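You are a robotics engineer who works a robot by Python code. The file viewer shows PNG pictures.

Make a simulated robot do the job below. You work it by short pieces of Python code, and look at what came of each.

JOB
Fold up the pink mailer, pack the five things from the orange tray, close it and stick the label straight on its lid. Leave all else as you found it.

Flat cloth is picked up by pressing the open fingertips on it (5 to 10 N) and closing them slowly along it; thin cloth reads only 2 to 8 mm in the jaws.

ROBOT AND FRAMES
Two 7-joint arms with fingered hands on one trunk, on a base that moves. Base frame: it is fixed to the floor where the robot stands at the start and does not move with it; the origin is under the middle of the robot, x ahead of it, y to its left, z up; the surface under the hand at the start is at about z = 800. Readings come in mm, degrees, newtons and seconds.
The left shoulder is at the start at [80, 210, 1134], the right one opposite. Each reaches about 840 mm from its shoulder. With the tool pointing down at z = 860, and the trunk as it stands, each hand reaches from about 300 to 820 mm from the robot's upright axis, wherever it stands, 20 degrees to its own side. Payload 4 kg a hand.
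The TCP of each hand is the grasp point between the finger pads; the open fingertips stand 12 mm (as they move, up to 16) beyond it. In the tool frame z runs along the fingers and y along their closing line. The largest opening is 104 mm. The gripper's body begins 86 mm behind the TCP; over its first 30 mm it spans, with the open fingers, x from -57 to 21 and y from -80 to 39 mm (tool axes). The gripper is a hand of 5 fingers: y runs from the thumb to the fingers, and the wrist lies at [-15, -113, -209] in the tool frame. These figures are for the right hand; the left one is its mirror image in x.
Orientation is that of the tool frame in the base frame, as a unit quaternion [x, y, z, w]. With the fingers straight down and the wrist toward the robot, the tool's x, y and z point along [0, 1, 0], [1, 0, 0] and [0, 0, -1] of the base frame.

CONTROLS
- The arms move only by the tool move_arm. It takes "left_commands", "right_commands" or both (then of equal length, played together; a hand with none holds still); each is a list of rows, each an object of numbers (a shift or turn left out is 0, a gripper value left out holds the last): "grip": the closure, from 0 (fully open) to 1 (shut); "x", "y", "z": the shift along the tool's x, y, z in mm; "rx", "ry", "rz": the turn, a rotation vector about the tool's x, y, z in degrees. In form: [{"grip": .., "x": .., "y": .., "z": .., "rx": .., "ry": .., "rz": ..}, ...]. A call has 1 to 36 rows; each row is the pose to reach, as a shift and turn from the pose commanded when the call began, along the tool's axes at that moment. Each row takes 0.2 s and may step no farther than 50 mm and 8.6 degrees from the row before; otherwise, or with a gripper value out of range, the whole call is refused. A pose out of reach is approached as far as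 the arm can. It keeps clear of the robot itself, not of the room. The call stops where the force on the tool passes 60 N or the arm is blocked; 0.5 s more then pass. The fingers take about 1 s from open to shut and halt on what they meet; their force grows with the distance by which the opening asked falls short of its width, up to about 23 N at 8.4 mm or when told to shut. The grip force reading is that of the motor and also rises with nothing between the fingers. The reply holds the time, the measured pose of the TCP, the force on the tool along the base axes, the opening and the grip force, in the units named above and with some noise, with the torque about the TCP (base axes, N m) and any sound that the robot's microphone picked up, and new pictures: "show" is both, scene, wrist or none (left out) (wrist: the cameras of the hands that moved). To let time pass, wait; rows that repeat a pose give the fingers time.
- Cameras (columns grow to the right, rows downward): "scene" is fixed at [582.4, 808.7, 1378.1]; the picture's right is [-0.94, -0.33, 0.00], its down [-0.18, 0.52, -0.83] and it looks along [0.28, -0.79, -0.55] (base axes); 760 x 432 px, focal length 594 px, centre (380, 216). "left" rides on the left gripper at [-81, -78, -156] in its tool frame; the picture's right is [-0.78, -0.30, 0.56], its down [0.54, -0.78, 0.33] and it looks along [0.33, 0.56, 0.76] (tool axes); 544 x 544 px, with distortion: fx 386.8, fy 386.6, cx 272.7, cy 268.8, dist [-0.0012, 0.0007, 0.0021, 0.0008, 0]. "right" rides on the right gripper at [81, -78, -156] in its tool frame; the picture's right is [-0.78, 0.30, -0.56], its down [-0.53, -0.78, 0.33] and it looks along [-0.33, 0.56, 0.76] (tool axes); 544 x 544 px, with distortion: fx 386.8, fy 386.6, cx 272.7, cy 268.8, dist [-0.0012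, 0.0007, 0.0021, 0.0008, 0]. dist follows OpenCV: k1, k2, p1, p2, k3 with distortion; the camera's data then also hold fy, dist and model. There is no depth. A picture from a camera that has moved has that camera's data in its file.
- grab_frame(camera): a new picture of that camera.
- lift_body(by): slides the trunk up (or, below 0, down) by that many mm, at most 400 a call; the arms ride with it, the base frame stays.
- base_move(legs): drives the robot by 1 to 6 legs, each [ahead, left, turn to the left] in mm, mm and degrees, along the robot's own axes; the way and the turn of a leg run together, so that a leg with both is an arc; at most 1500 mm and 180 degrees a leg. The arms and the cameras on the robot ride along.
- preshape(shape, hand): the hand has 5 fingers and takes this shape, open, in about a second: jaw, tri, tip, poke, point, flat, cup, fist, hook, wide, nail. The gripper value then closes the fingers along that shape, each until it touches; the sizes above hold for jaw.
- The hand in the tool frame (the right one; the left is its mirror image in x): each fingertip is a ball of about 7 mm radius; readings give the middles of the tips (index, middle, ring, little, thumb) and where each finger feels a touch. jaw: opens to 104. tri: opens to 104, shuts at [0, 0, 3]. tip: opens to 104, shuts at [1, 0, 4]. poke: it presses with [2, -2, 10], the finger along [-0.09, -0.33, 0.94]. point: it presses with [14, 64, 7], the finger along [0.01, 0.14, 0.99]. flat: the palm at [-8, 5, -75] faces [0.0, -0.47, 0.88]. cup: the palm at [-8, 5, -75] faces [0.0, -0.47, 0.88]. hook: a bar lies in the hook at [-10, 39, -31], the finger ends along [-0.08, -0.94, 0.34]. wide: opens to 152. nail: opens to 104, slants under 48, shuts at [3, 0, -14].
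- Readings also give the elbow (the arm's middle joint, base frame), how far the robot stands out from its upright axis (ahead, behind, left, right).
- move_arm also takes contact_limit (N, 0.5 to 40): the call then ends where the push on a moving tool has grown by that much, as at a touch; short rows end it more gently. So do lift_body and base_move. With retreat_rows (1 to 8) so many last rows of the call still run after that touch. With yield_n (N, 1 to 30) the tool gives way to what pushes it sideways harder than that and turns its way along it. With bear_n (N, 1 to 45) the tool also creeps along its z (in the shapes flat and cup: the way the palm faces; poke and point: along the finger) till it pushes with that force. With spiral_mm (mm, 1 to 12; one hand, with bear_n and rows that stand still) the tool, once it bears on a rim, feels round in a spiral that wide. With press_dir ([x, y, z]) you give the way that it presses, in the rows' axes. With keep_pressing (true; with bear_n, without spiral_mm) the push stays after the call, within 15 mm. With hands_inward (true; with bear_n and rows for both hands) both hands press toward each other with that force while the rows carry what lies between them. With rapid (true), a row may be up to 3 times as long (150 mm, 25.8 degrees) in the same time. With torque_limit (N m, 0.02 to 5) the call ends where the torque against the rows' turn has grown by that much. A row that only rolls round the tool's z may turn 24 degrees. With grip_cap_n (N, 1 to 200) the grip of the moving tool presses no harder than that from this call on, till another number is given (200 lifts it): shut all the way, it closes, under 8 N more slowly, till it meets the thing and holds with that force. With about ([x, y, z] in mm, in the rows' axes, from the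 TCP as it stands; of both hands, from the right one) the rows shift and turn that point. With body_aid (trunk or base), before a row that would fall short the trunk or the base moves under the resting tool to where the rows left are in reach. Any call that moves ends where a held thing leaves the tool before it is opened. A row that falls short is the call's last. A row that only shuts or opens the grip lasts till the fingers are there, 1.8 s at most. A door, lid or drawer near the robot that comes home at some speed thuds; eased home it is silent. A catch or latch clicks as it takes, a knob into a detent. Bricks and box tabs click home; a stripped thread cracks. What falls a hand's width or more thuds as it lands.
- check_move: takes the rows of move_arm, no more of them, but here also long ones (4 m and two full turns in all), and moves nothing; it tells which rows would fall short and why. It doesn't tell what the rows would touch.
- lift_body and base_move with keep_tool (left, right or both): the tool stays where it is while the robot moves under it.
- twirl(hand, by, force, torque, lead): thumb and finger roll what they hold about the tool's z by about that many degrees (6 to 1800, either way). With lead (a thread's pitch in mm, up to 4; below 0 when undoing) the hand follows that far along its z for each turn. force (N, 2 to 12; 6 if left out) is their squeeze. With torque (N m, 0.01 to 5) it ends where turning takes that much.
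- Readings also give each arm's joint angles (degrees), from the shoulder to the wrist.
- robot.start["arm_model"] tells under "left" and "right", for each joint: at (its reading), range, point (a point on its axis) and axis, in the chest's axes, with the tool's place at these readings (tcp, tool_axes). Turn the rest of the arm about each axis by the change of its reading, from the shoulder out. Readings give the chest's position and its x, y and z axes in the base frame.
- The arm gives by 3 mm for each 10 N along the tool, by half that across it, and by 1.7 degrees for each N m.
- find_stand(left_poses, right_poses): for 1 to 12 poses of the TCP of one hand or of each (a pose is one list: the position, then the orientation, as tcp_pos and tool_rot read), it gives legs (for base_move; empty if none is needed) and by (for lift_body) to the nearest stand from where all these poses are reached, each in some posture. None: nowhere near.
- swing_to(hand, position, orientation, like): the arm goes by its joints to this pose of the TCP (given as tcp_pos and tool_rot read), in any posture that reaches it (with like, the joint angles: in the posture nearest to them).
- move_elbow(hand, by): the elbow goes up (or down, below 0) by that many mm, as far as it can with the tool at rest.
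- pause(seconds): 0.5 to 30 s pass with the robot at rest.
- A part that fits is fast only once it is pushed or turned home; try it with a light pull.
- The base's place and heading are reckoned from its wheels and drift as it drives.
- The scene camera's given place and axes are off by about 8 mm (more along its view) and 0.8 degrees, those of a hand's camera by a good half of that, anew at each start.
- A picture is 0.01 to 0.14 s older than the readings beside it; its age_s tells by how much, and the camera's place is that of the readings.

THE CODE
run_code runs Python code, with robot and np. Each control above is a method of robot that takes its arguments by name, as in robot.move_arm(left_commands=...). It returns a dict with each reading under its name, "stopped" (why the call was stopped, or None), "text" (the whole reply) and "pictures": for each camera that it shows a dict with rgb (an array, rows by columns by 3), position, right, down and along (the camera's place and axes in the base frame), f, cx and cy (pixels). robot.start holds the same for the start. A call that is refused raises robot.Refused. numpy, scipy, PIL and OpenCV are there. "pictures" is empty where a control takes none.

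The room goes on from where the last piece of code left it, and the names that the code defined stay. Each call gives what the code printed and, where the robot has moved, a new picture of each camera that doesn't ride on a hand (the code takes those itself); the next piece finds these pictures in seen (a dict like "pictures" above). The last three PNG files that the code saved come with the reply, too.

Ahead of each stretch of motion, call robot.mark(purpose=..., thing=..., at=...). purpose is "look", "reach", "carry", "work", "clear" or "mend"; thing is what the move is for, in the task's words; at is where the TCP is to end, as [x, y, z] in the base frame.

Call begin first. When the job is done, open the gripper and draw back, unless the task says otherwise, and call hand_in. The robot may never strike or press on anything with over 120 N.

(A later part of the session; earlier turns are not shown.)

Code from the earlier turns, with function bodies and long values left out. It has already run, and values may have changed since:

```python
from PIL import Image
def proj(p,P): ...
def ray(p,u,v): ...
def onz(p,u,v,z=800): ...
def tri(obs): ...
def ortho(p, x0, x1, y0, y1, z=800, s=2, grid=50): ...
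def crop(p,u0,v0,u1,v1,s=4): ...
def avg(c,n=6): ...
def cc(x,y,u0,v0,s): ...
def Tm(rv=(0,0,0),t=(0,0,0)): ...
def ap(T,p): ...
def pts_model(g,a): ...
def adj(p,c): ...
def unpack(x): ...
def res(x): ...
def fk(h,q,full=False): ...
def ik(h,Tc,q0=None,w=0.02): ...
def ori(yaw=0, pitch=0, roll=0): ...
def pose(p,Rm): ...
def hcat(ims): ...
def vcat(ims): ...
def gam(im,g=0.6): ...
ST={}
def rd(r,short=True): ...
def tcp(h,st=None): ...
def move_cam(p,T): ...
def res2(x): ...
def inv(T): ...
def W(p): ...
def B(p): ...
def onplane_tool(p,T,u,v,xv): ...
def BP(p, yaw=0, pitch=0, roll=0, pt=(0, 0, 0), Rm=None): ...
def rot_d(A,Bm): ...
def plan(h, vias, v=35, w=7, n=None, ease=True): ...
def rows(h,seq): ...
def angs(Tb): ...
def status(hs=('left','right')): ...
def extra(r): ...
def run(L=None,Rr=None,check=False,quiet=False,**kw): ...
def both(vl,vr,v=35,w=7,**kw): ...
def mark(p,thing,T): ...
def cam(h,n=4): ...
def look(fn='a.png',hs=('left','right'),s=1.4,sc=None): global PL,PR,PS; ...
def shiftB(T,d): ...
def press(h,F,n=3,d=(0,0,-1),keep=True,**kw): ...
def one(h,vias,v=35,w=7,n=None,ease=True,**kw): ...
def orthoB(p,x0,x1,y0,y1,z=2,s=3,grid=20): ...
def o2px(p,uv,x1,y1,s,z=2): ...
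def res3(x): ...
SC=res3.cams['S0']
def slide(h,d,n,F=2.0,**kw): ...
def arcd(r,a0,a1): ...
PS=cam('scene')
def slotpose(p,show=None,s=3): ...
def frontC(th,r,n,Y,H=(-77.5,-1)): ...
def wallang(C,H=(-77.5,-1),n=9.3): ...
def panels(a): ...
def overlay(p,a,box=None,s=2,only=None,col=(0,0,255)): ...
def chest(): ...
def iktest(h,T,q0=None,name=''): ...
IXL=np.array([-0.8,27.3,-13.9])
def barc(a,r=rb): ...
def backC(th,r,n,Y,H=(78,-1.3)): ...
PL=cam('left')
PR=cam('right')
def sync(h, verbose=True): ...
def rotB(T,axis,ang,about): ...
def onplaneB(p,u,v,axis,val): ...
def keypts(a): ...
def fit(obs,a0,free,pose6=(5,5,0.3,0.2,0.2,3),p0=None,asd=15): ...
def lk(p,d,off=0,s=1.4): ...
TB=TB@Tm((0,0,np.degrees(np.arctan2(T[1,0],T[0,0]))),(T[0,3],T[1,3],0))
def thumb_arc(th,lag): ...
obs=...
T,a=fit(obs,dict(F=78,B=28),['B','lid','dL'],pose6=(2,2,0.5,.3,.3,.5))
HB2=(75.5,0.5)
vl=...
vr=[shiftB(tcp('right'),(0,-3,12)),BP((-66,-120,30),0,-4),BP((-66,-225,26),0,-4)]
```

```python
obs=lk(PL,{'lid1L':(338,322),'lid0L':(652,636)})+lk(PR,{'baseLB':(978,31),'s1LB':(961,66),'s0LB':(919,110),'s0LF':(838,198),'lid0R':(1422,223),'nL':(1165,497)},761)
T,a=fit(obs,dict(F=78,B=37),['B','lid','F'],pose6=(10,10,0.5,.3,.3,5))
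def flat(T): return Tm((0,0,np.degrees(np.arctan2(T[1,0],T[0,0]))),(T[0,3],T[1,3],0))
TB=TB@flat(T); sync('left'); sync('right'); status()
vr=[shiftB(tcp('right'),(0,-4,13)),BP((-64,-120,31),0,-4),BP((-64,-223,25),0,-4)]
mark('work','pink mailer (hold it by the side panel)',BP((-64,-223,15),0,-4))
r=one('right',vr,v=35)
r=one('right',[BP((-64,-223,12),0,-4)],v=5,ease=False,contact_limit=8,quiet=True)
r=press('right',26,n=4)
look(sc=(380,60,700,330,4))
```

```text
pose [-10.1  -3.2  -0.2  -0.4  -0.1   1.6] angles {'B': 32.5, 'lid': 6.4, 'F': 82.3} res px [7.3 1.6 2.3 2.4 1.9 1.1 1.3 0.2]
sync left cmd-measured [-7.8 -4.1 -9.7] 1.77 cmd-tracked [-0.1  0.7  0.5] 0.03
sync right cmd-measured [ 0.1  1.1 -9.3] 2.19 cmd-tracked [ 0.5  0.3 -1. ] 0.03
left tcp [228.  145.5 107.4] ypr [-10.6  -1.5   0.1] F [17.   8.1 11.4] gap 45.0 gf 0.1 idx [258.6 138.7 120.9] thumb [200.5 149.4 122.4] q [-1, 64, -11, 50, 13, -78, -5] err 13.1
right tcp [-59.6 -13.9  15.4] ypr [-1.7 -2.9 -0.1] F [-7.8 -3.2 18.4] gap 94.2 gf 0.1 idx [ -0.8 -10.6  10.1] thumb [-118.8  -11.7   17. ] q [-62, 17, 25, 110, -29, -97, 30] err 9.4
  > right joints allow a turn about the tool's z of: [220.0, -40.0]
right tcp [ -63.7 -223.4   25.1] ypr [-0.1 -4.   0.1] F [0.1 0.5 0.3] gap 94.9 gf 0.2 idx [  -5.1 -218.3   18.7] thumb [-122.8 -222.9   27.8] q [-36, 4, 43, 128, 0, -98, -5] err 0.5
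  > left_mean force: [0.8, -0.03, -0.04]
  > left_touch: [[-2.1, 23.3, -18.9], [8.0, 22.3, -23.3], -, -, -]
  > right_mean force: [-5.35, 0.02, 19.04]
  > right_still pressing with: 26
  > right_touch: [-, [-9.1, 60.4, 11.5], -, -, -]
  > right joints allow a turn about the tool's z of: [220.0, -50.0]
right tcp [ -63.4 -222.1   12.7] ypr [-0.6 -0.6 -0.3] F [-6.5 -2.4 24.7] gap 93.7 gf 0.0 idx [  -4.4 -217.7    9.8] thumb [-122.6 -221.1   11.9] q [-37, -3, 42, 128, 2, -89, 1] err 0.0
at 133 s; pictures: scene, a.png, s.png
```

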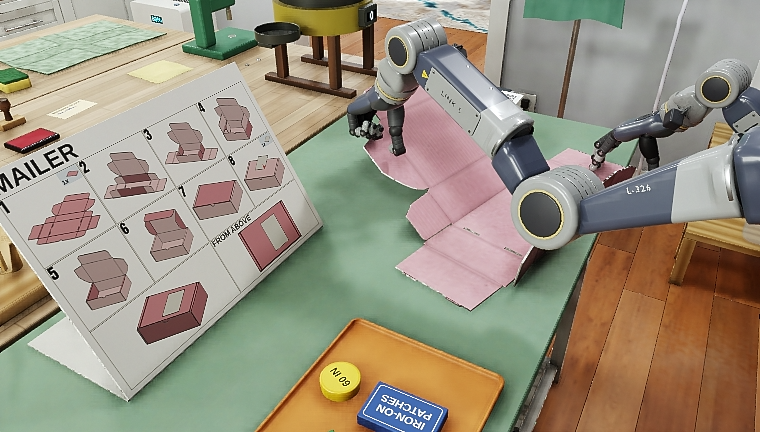

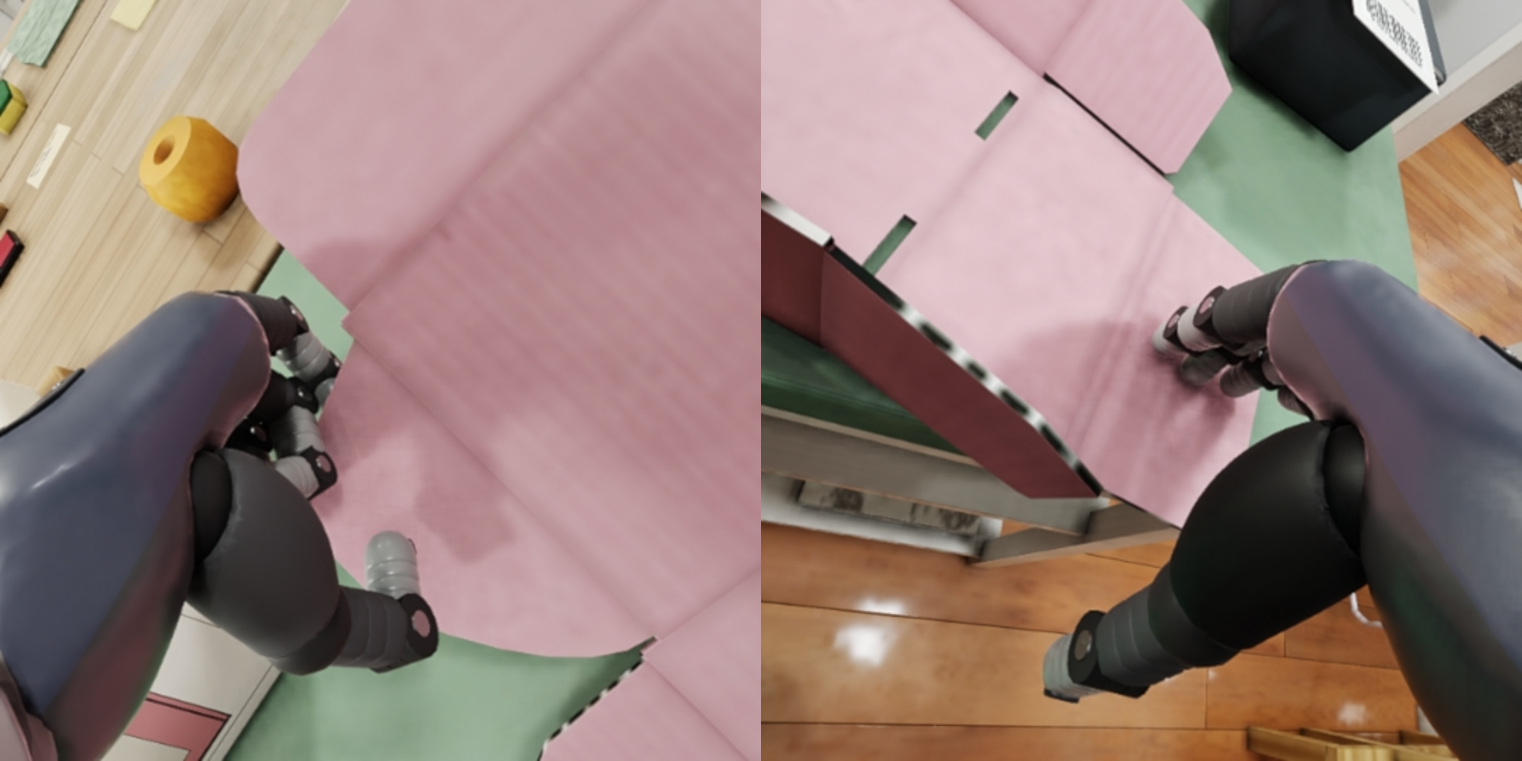

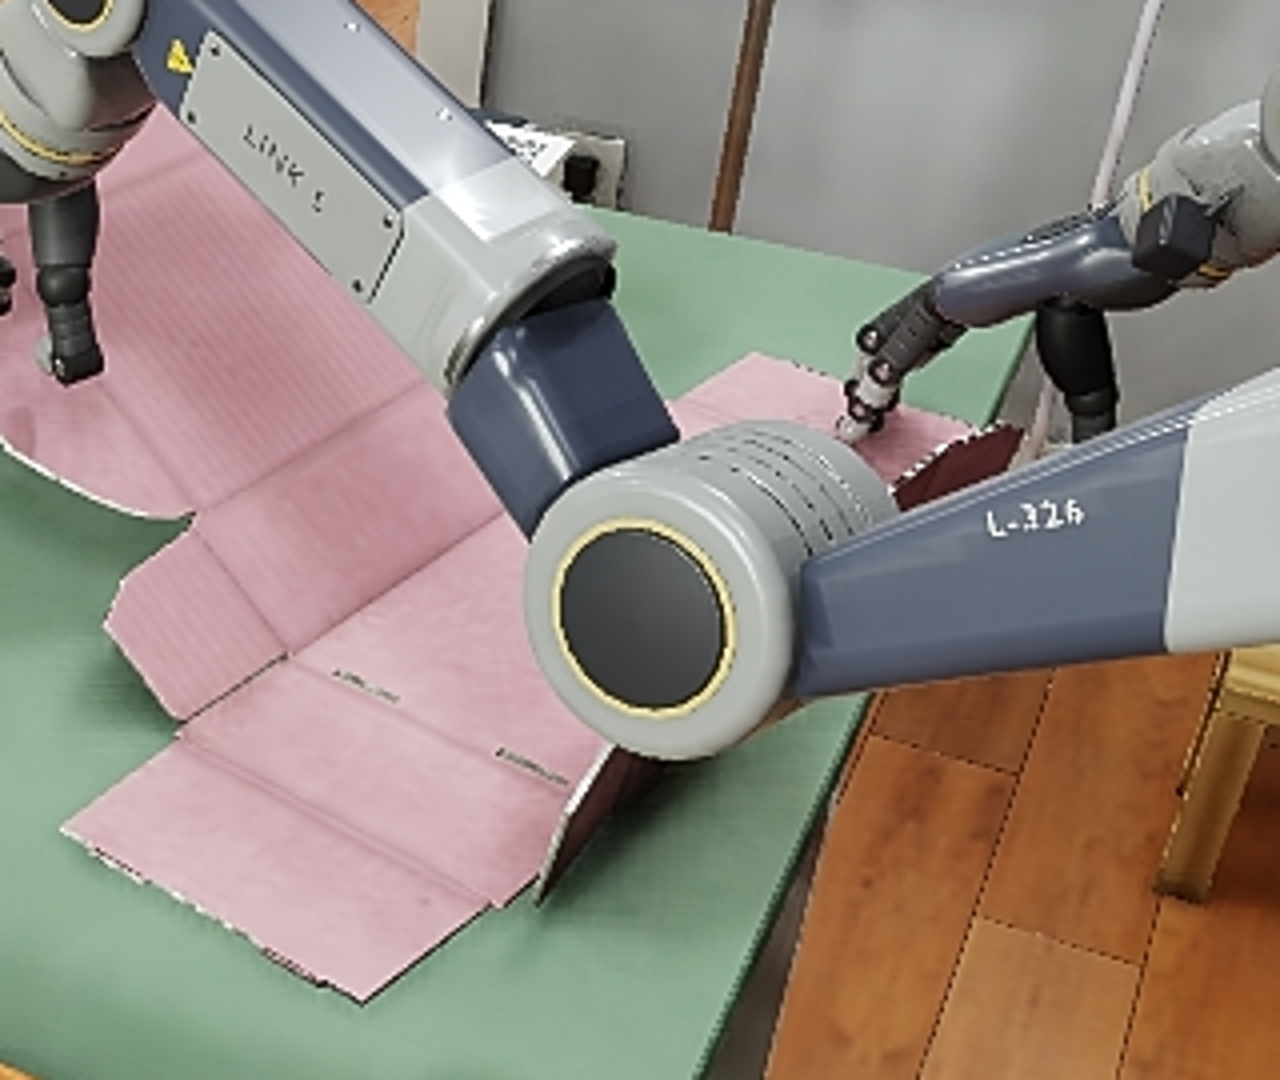

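```python
obs=lk(PL,{'lid1L':(342,324),'lid0L':(655,637)})+lk(PR,{'baseRB':(1045,75),'s1RB':(1013,94),'s0RB':(981,135),'s0RF':(910,218),'outRB':(1174,186),'e1RB':(1231,90),'topRF':(828,240)},761)+[(PS,k,np.array(cc(*v,380,60,4))) for k,v in{'innLB':(60,830),'innLF':(362,1000),'e1LB':(103,623),'baseLB':(287,657),'lid0L':(195,512)}.items()]
T,a=fit(obs,dict(F=80,B=35),['B','lid','F'],pose6=(10,10,0.5,.3,.3,5))
TB=TB@flat(T); status()
Tl=inv(TB)@tcp('left'); tp=ap(Tl,[-2.1,23.3,-18.9]); th=np.radians(a['B']+a['lid']); nrm=np.array([-np.sin(th),0,np.cos(th)])
def onpl(p,u,v,P0,n):
    o=B(p['position']); d=TB[:3,:3].T@ray(p,u,v); return o+d*((P0-o)@n)/(d@n)
print('touch',tp,[onpl(PL,u/1.4-.5,v/1.4-.5,tp+2.5*nrm,nrm) for u,v in[(342,324),(354,341),(320,412),(655,637)]])
print(panels(a)['dL'])
```

```text
pose [ 1.1 -0.8  0.1  0.1  0.   0.4] angles {'B': 34.9, 'lid': 1.9, 'F': 80.9} res px [0.5 0.7 0.5 1.9 0.8 0.5 1.8 1.4 0.4 1.1 2.3 1.5 0.7 0.9]
left tcp [220.6 141.3  98. ] ypr [-11.9  -3.    0.1] F [0.8 0.7 0.3] gap 40.6 gf 0.0 idx [247.6 134.5 110.5] thumb [193.7 145.7 113.8] q [-1, 64, -11, 50, 14, -79, -5] err 0.9
right tcp [ -66.1 -220.9   12.7] ypr [-1.  -0.6 -0.3] F [-6.5 -2.3 24.7] gap 93.7 gf 0.0 idx [  -7.1 -216.8    9.8] thumb [-125.3 -219.4   11.9] q [-37, -3, 42, 128, 2, -89, 1] err 0.0
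touch [243.9 134.2 115.6] [array([260.3, 110.4, 131. ]), array([254.7, 111.6, 126.8]), array([247.7, 138.3, 121.6]), array([138.9, 110.4,  40.2])]
[[140.2 110.   45. ]
 [143.4 126.   47.4]
 [151.4 141.   53.4]
 [167.4 158.   65.4]
 [190.6 173.   82.7]
 [234.8 173.  115.8]
 [253.9 110.  130.1]]
at 133 s; pictures: none, as the robot has not moved
```

```python
HB2=(77.5,0.5); IXO=np.array([-1.7,53,3.])
sync('left',False)
vl=[(BP(backC(th,r,7,133,HB2),-11,-3,pt=IXL),0.62) for th,r in[(46,202),(58,201.5),(68,201)]]
vl+=[(BP(backC(90,184,8,133,HB2),-11,3,pt=IXO),0.1)]
vl+=[(BP(backC(th,184,8,133,HB2),-11,p_,pt=IXO),0.1) for th,p_ in[(108,7),(125,8),(141,6)]]
s=plan('left',vl,v=24); run(s,None,check=True)
mark('work','pink mailer (back wall)',vl[-1][0])
r=run(s+s[-1:]*3,None)
look()
```

```text
CHECK 18 every row is in reach
left fingertips at the last pose, as now bent (base frame): [[596.0, 75.0, 938.0], [575.0, 101.0, 969.0], [581.0, 118.0, 976.0], [586.0, 129.0, 983.0], [552.0, 106.0, 934.0]]
  > left_mean force: [0.96, -0.4, 0.82]
  > left_touch: [[-1.5, 49.6, 7.7], -, -, -, -]
  > right_mean force: [2.3, -3.21, 24.66]
  > right_still pressing with: 26
  > right_touch: [-, [-8.4, 62.5, 11.1], -, -, -]
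  > left joints allow a turn about the tool's z of: [240.0, -20.0]
left tcp [-111.5  144.5  119.8] ypr [-11.    6.2  -0.2] F [ 0.5 -0.6  1.1] gap 91.1 gf 0.1 idx [-59.2 134.2 121.6] thumb [-165.   155.4  111.8] q [10, 14, -17, 141, 9, -111, 0] err 0.8
at 141 s; pictures: scene, a.png
```

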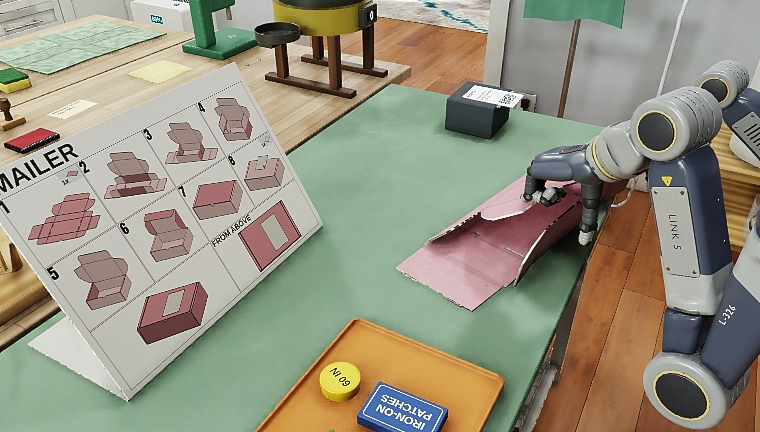

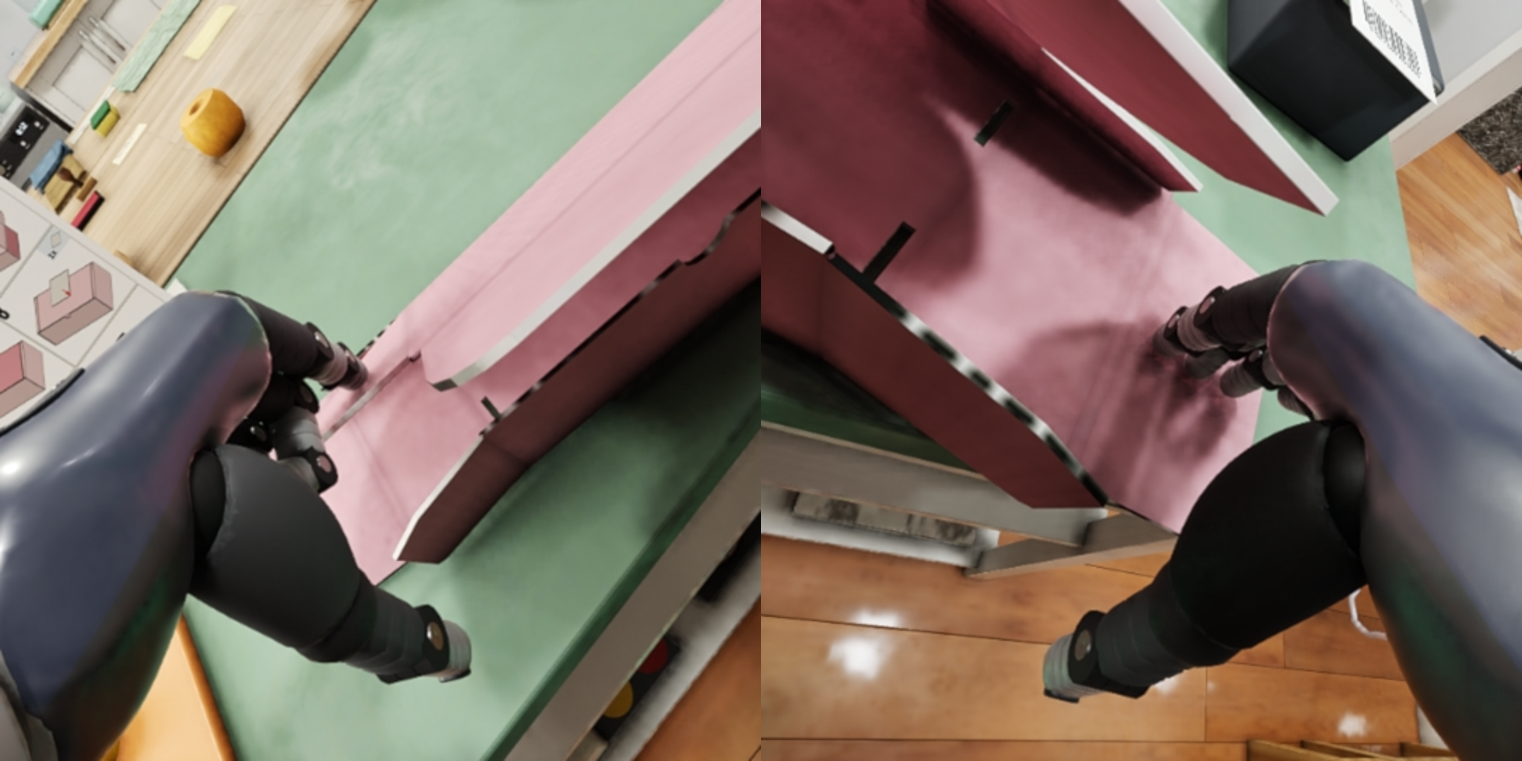

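```python
PS=cam('scene',8)
hcat([overlay(PS,dict(F=81,B=135,lid=9),(385,160,605,320),4),overlay(PR,dict(F=81,B=135,lid=9),None,2).resize((640,640))]).save('a.png')
```

```text
at 144 s; pictures: a.png
```

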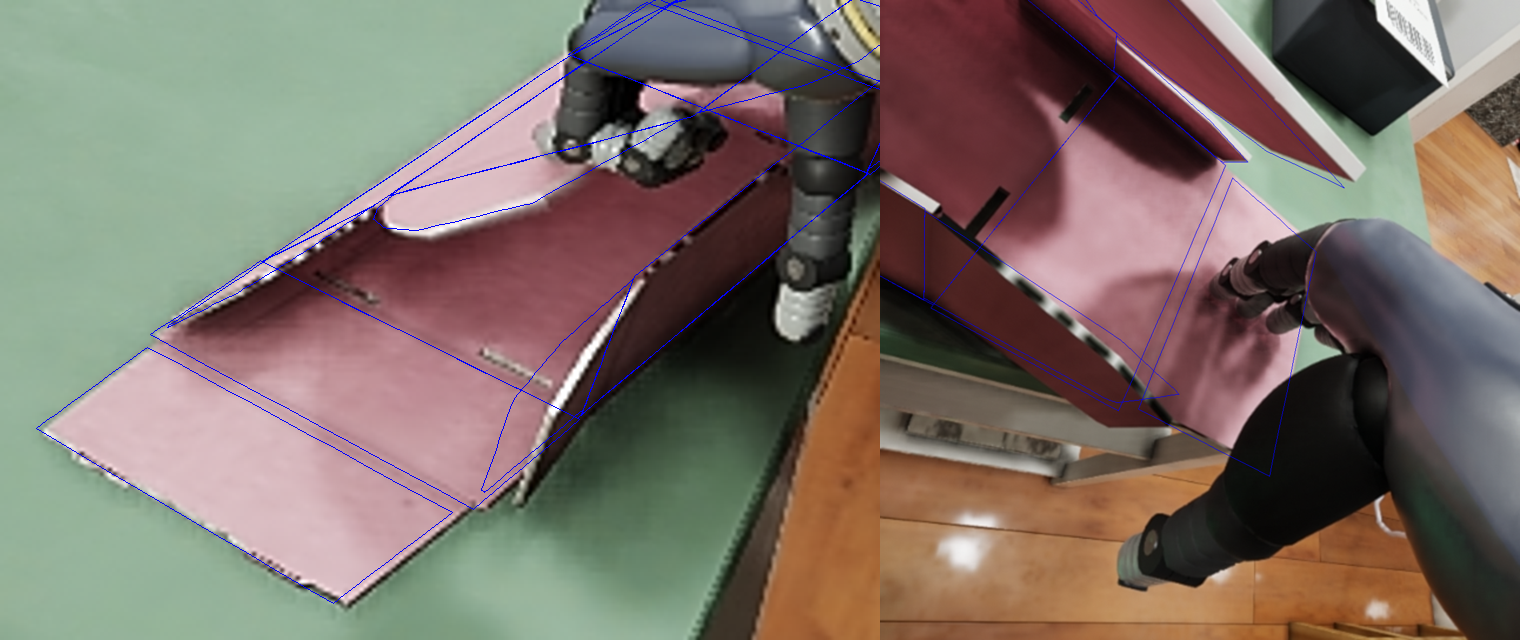

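```python
vl=[BP(backC(146,183,8,133,HB2),-11,6,pt=IXO)]
r=one('left',vl,n=4,quiet=True); print(ST['left_force'])
vl=[BP(backC(th,184,8,Y,HB2),yaw,p_,pt=IXO) for th,p_,Y,yaw in[(125,8,133,-11),(105,7,133,-11),(88,4,136,-13),(74,2,150,-18)]]+[BP((138,200,165),-35,2,pt=IXO),BP((122,208,100),-65,2,pt=IXO)]
one('left',vl,check=True)
mark('reach','pink mailer (left back ear)',vl[-1])
r=one('left',vl,v=32)
look(sc=(330,20,700,330,4))
```

```text
[0.2, -0.2, 1.6]
CHECK 15 every row is in reach
left fingertips at the last pose, as now bent (base frame): [[817.0, 44.0, 903.0], [826.0, 109.0, 950.0], [842.0, 112.0, 958.0], [854.0, 114.0, 965.0], [817.0, 158.0, 899.0]]
  > right_still pressing with: 26
  > right_touch: [-, [-9.0, 62.1, 11.1], -, -, -]
  > left joints allow a turn about the tool's z of: [50.0, -200.0]
left tcp [101.3 257.  100.7] ypr [-64.9   2.1   0.1] F [ 0.4  0.4 -0.2] gap 92.4 gf 0.1 idx [123.7 209.1  98.6] thumb [ 78.4 307.1  96.7] q [22, 57, -10, 60, 49, -105, -66] err 0.5
at 153 s; pictures: scene, a.png, s.png
```

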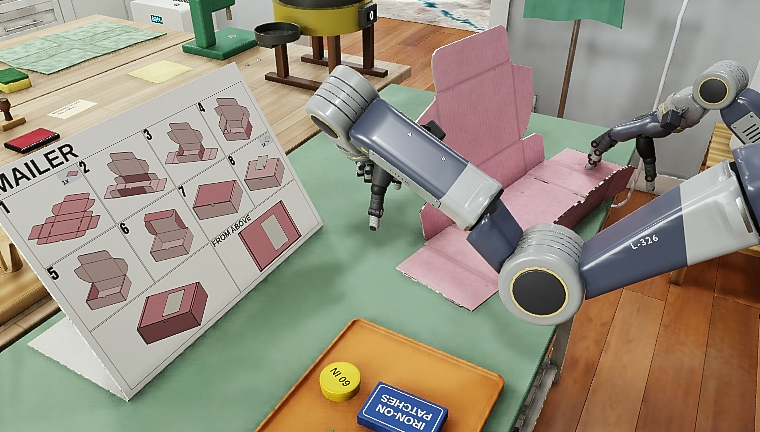

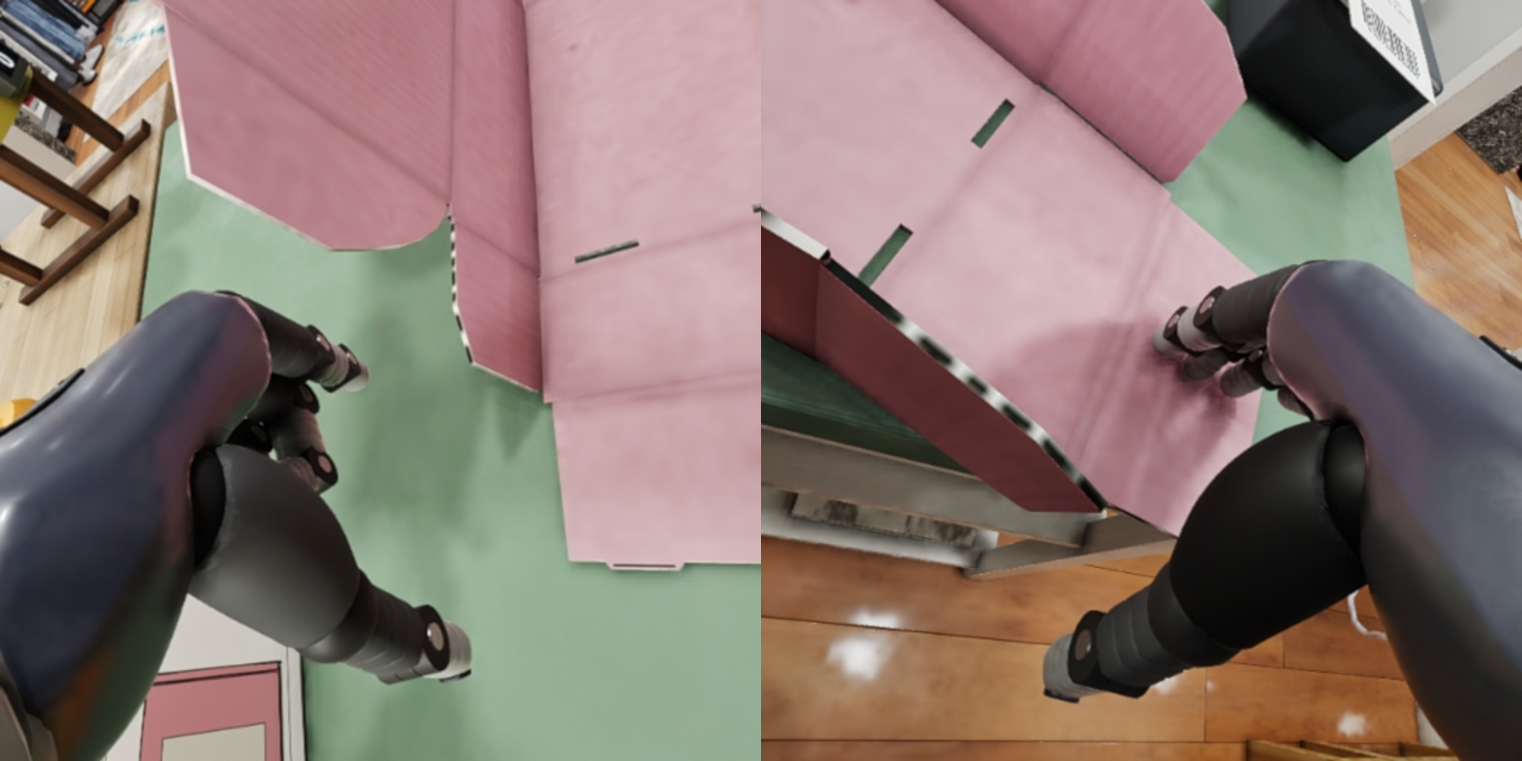

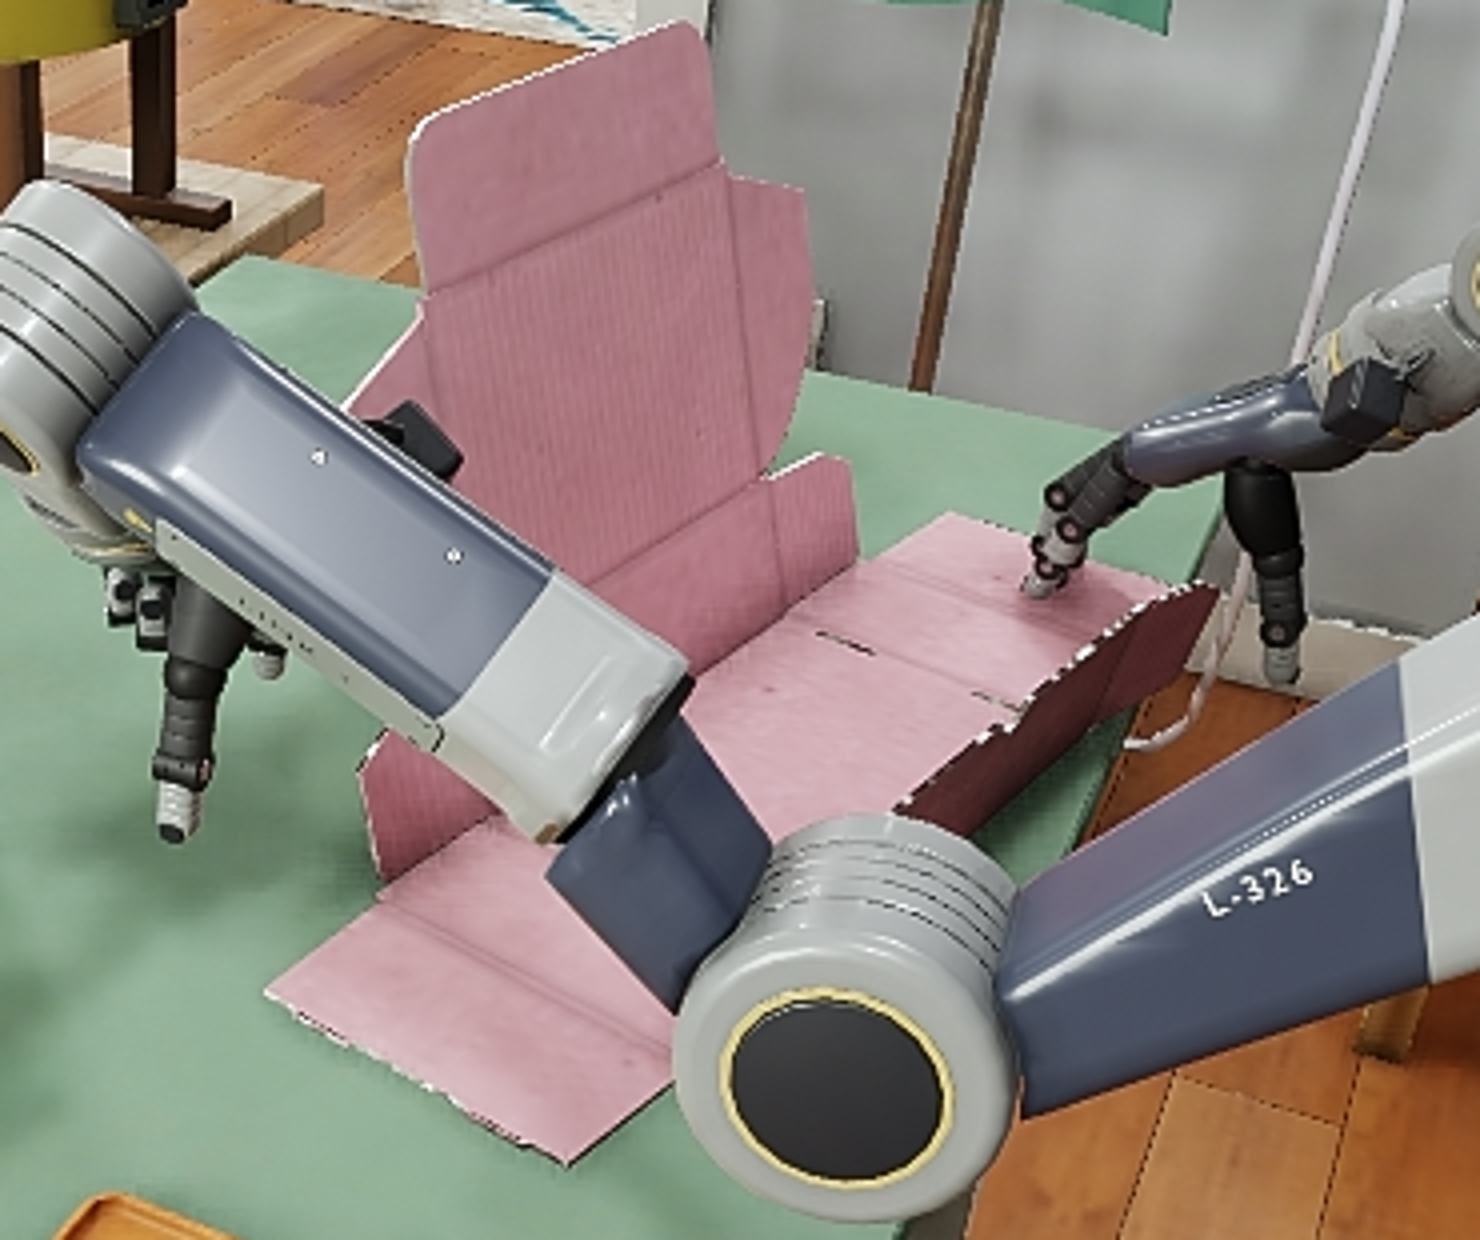

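```python
def sk(p,d,u0,v0,s): return [(p,k,np.array(cc(*v,u0,v0,s))) for k,v in d.items()]
obs=lk(PL,{'d1L':(190,175),'d2L':(333,249),'lid0L':(450,204),'e1LB':(473,363),'outLB':(545,402),'innLB':(569,560),'s1LB':(576,260),'s0LB':(638,243)})+lk(PR,{'s1RB':(1010,102),'s0RB':(977,143),'s0RF':(906,228),'outRB':(1171,192),'e1RB':(1246,97),'topRF':(826,253),'e1RF':(1108,508)},761)+sk(PS,{'innLB':(264,992),'innLF':(568,1163),'e1LB':(360,772),'lid1L':(418,300),'lid1R':(725,165),'d1R':(803,188),'lid0R':(760,480),'innRB':(950,512)},330,20,4)
T,AN=fit(obs,dict(F=81,B=76),['B','lid','F','eLB','eRB','eRF','dL','dR'],pose6=(10,10,0.5,.3,.3,5))
TB=TB@flat(T); AN['eLF']=-14
```

```text
pose [ 0.2 -0.7 -0.3  0.   0.3  0.6] angles {'B': 74.6, 'lid': 0.5, 'F': 80.0, 'eLB': -1.8, 'eRB': 0.1, 'eRF': -8.4, 'dL': 0.4, 'dR': -0.6} res px [0.9 2.  1.  0.9 0.8 1.8 0.7 1.2 1.2 0.5 1.7 1.9 1.  0.1 3.3 0.8 1.7 1.7 1.3 0.6 0.6 0.6 0.7]
at 153 s; pictures: none, as the robot has not moved
```

```python
def earC(side,f,al,hx,r=54,n=8.5,z=46):
    t=np.radians(al); return (f*(hx-r*np.sin(t)+n*np.cos(t)),side*(118+r*np.cos(t)+n*np.sin(t)),z)
print('tray corners',B([onz(SC,356,320,812),onz(SC,503,376,812)]))
HY=-68
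vb=[BP((112,186,52),HY,2,pt=IXO)]+[BP(earC(1,1,al,hx),HY,2,pt=IXO) for al,hx in[(0,90),(30,84),(60,84),(90,88),(120,93),(148,97)]]
s=plan('left',vb,v=20); run(s,None,check=True)
mark('work','pink mailer (left back ear)',vb[-1])
r=run(s+s[-1:]*2,None)
Pa=cam('left',2)
vo=[BP(earC(1,1,al,hx,r=r_),HY,2,pt=IXO) for al,hx,r_ in[(115,93,56),(78,90,60)]]+[BP((-20,190,50),HY,3,pt=IXO),BP((-85,208,52),-62,4,pt=IXO),BP((-122,185,50),-58,5,pt=IXO)]
one('left',vo,check=True)
mark('reach','pink mailer (left front ear)',vo[-1])
r=one('left',vo,v=32)
look(sc=(330,20,700,330,4)); Image.fromarray(Pa['rgb']).save('b.png')
```

```text
tray corners [[  27.   399.2    9.9]
 [-174.6  345.3    9.9]]
CHECK 13 every row is in reach
left fingertips at the last pose, as now bent (base frame): [[707.0, -44.0, 847.0], [718.0, 15.0, 896.0], [734.0, 17.0, 904.0], [746.0, 18.0, 911.0], [711.0, 64.0, 845.0]]
  > left_mean force: [-0.18, 0.57, 0.37]
  > left_touch: [[5.0, 65.2, 4.6], -, -, -, -]
  > right_mean force: [3.88, -4.88, 25.09]
  > right_still pressing with: 26
  > right_touch: [-, [-9.0, 61.1, 11.6], -, -, -]
  > left joints allow a turn about the tool's z of: [130.0, -250.0]
left tcp [ 42.2 127.6  47.1] ypr [-68.1   1.9   0. ] F [0.6 0.4 0.8] gap 95.5 gf 0.1 idx [63.6 73.9 47.2] thumb [ 22.1 178.9  43.2] q [13, 38, -14, 83, 46, -101, -55] err 1.3
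CHECK 10 every row is in reach
left fingertips at the last pose, as now bent (base frame): [[584.0, 124.0, 853.0], [584.0, 192.0, 897.0], [599.0, 198.0, 904.0], [611.0, 201.0, 911.0], [568.0, 237.0, 843.0]]
  > right_still pressing with: 26
  > right_touch: [-, [-9.2, 61.9, 12.8], -, -, -]
  > left joints allow a turn about the tool's z of: [180.0, -170.0]
left tcp [-149.6  231.4   47.3] ypr [-58.    5.    0.2] F [-0.4  0.7 -1. ] gap 92.3 gf 0.1 idx [-122.5  188.    46.6] thumb [-178.2  278.2   40.5] q [76, 14, -45, 121, 60, -115, -57] err 1.5
at 163 s; pictures: scene, a.png, s.png, b.png
```

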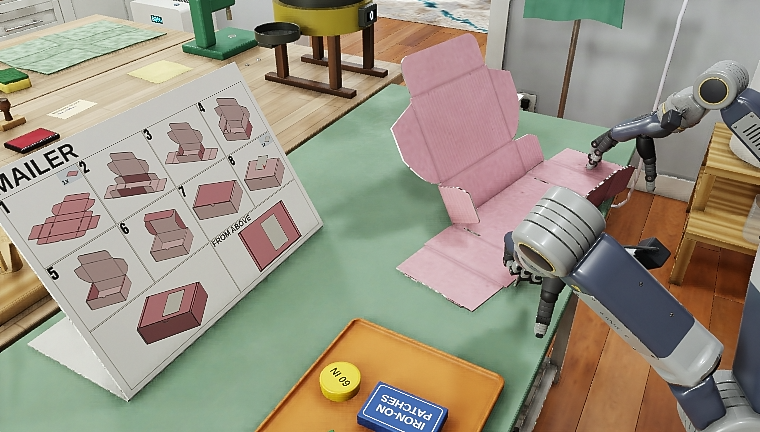

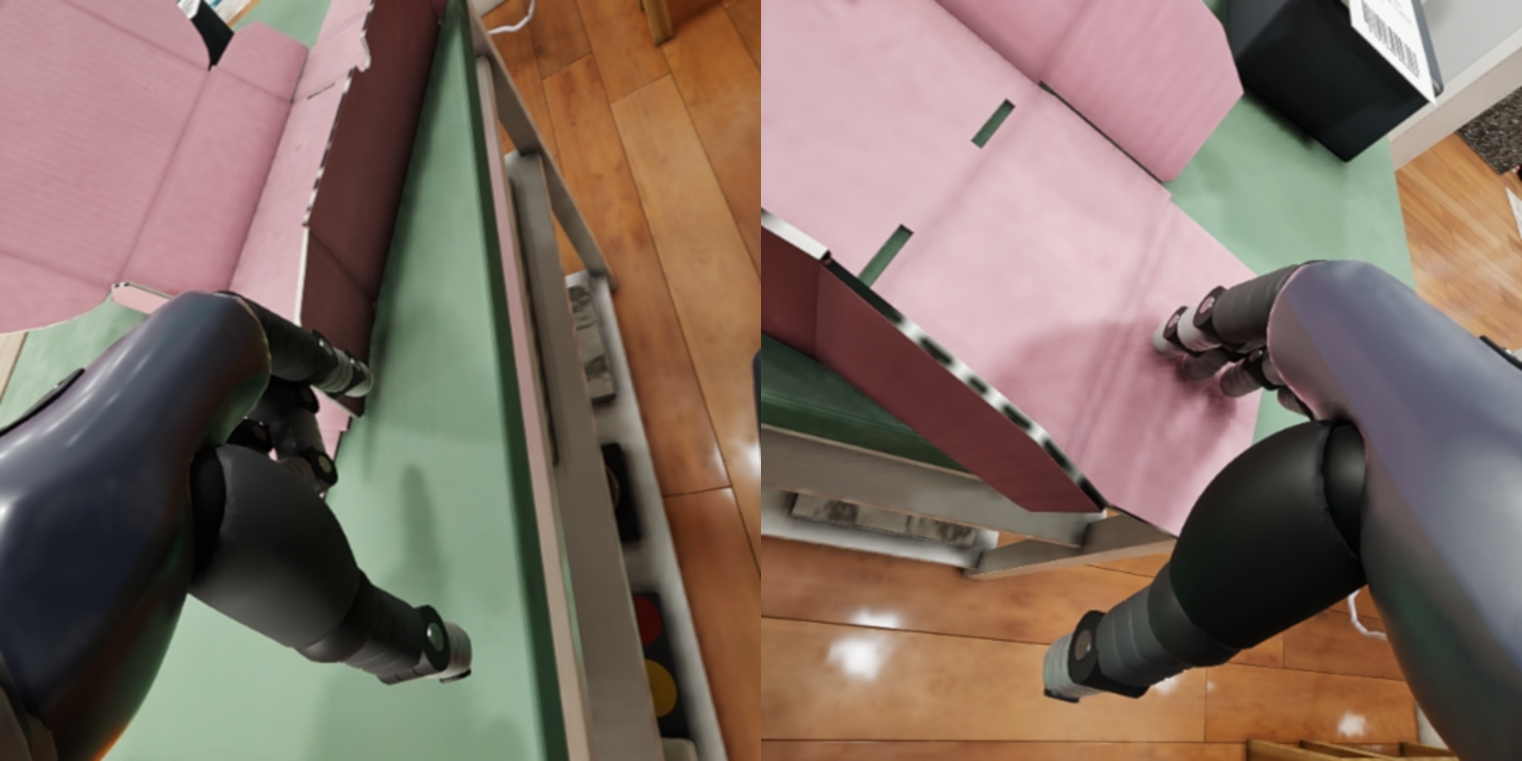

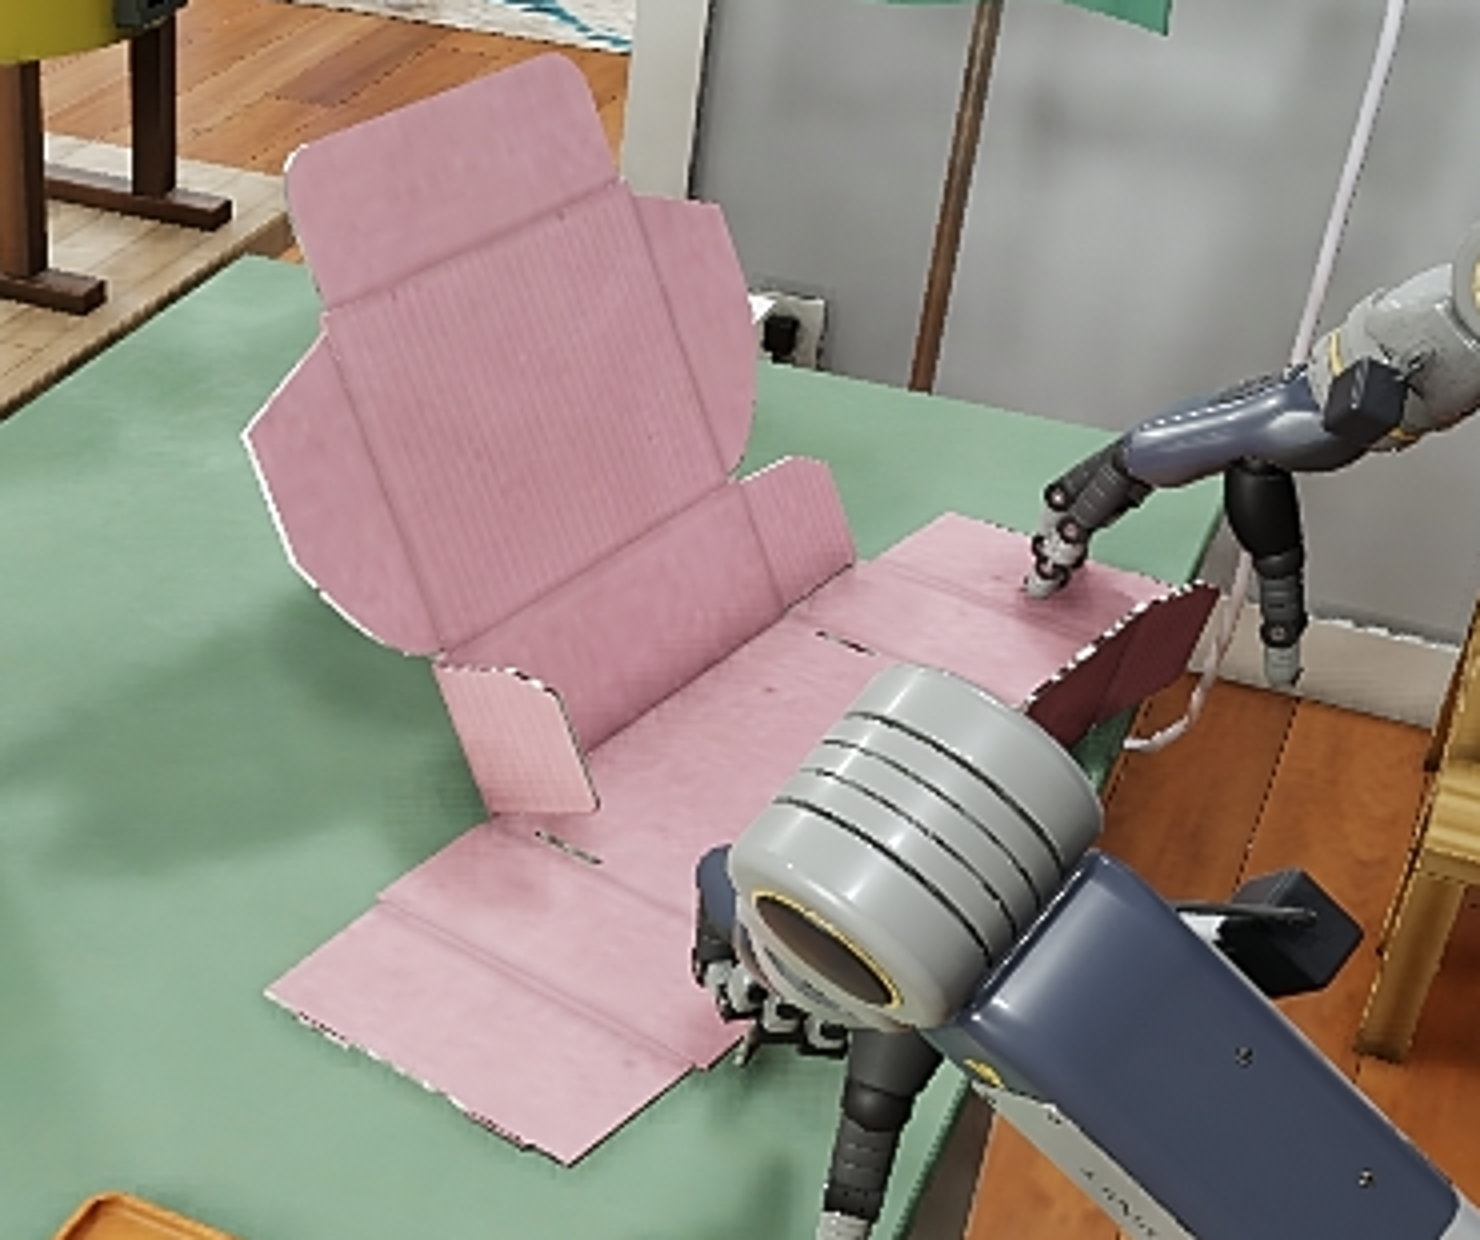

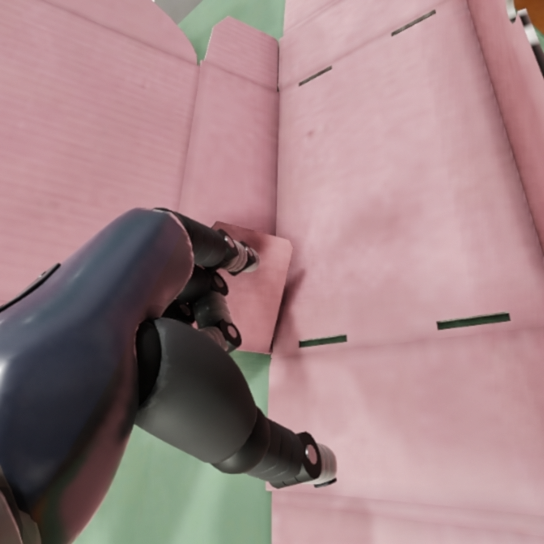

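```python
obs=lk(PL,{'lid0R':(210,66)})+lk(PR,{'e1RB':(1243,90)},761)+sk(PS,{'innLB':(264,992),'innLF':(568,1163),'e1LB':(556,690),'e2LB':(512,672),'ebLB':(600,803),'lid1L':(322,316),'lid1R':(627,184),'d1R':(720,205),'d1L':(243,433),'lid0L':(442,655),'innRB':(950,512),'ebLF':(738,1060)},330,20,4)
T,AN=fit(obs,dict(AN,eLB=85),['B','lid','eLB','eLF'],pose6=(1,1,0.3,.2,.2,.3),asd=30)
```

```text
pose [-0.5 -0.1  0.   0.1  0.   0.2] angles {'B': 60.8, 'lid': 0.2, 'eLB': 82.4, 'eLF': -8.4} res px [2.6 1.8 0.2 0.9 1.7 1.1 0.2 0.6 1.1 0.2 0.1 0.5 0.6 1.5]
at 163 s; pictures: none, as the robot has not moved
```

```python
vf=[BP(earC(1,-1,al,hx),yaw,p_,pt=IXO) for al,hx,yaw,p_ in[(-16,86,-56,5),(10,83,-55,5),(35,80,-55,5),(62,80,-55,4),(90,84,-58,3),(120,89,-62,3),(147,93,-65,3)]]
s=plan('left',vf,v=20); run(s,None,check=True)
mark('work','pink mailer (left front ear)',vf[-1])
r=run(s+s[-1:]*2,None)
Pa=cam('left',2)
vo=[BP(earC(1,-1,al,hx,r=r_),-62,3,pt=IXO) for al,hx,r_ in[(118,90,57),(88,88,66)]]+[BP((-5,128,62),-65,3,pt=IXO)]
r=one('left',vo,v=25)
look(sc=(330,20,700,330,3)); Image.fromarray(Pa['rgb']).save('b.png')
```

```text
CHECK 11 every row is in reach
left fingertips at the last pose, as now bent (base frame): [[600.0, 7.0, 846.0], [608.0, 65.0, 895.0], [624.0, 68.0, 903.0], [636.0, 70.0, 910.0], [598.0, 113.0, 843.0]]
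  > left_mean force: [0.5, 0.55, 0.26]
  > left_touch: [[-6.0, 58.9, 4.4], -, -, -, -]
  > right_mean force: [3.78, -4.47, 25.12]
  > right_still pressing with: 26
  > right_touch: [-, [-8.5, 61.9, 12.1], -, -, -]
  > left joints allow a turn about the tool's z of: [180.0, -100.0]
left tcp [-77.2 125.7  46.3] ypr [-64.9   3.   -0. ] F [ 0.8  0.8 -0.8] gap 95.8 gf 0.1 idx [-51.9  71.8  47.1] thumb [-100.1  175.8   41.4] q [50, 26, -53, 113, 56, -98, -40] err 0.5
  > right_still pressing with: 26
  > right_touch: [-, [-9.1, 62.0, 10.9], -, -, -]
  > left joints allow a turn about the tool's z of: [150.0, -110.0]
left tcp [-24.8 177.4  62.6] ypr [-64.7   3.2  -0.2] F [ 0.5 -0.2  0.2] gap 91.3 gf 0.1 idx [ -1.6 128.5  62.1] thumb [-47.8 227.4  57.5] q [47, 38, -46, 100, 65, -97, -45] err 1.3
at 171 s; pictures: scene, a.png, s.png, b.png
```

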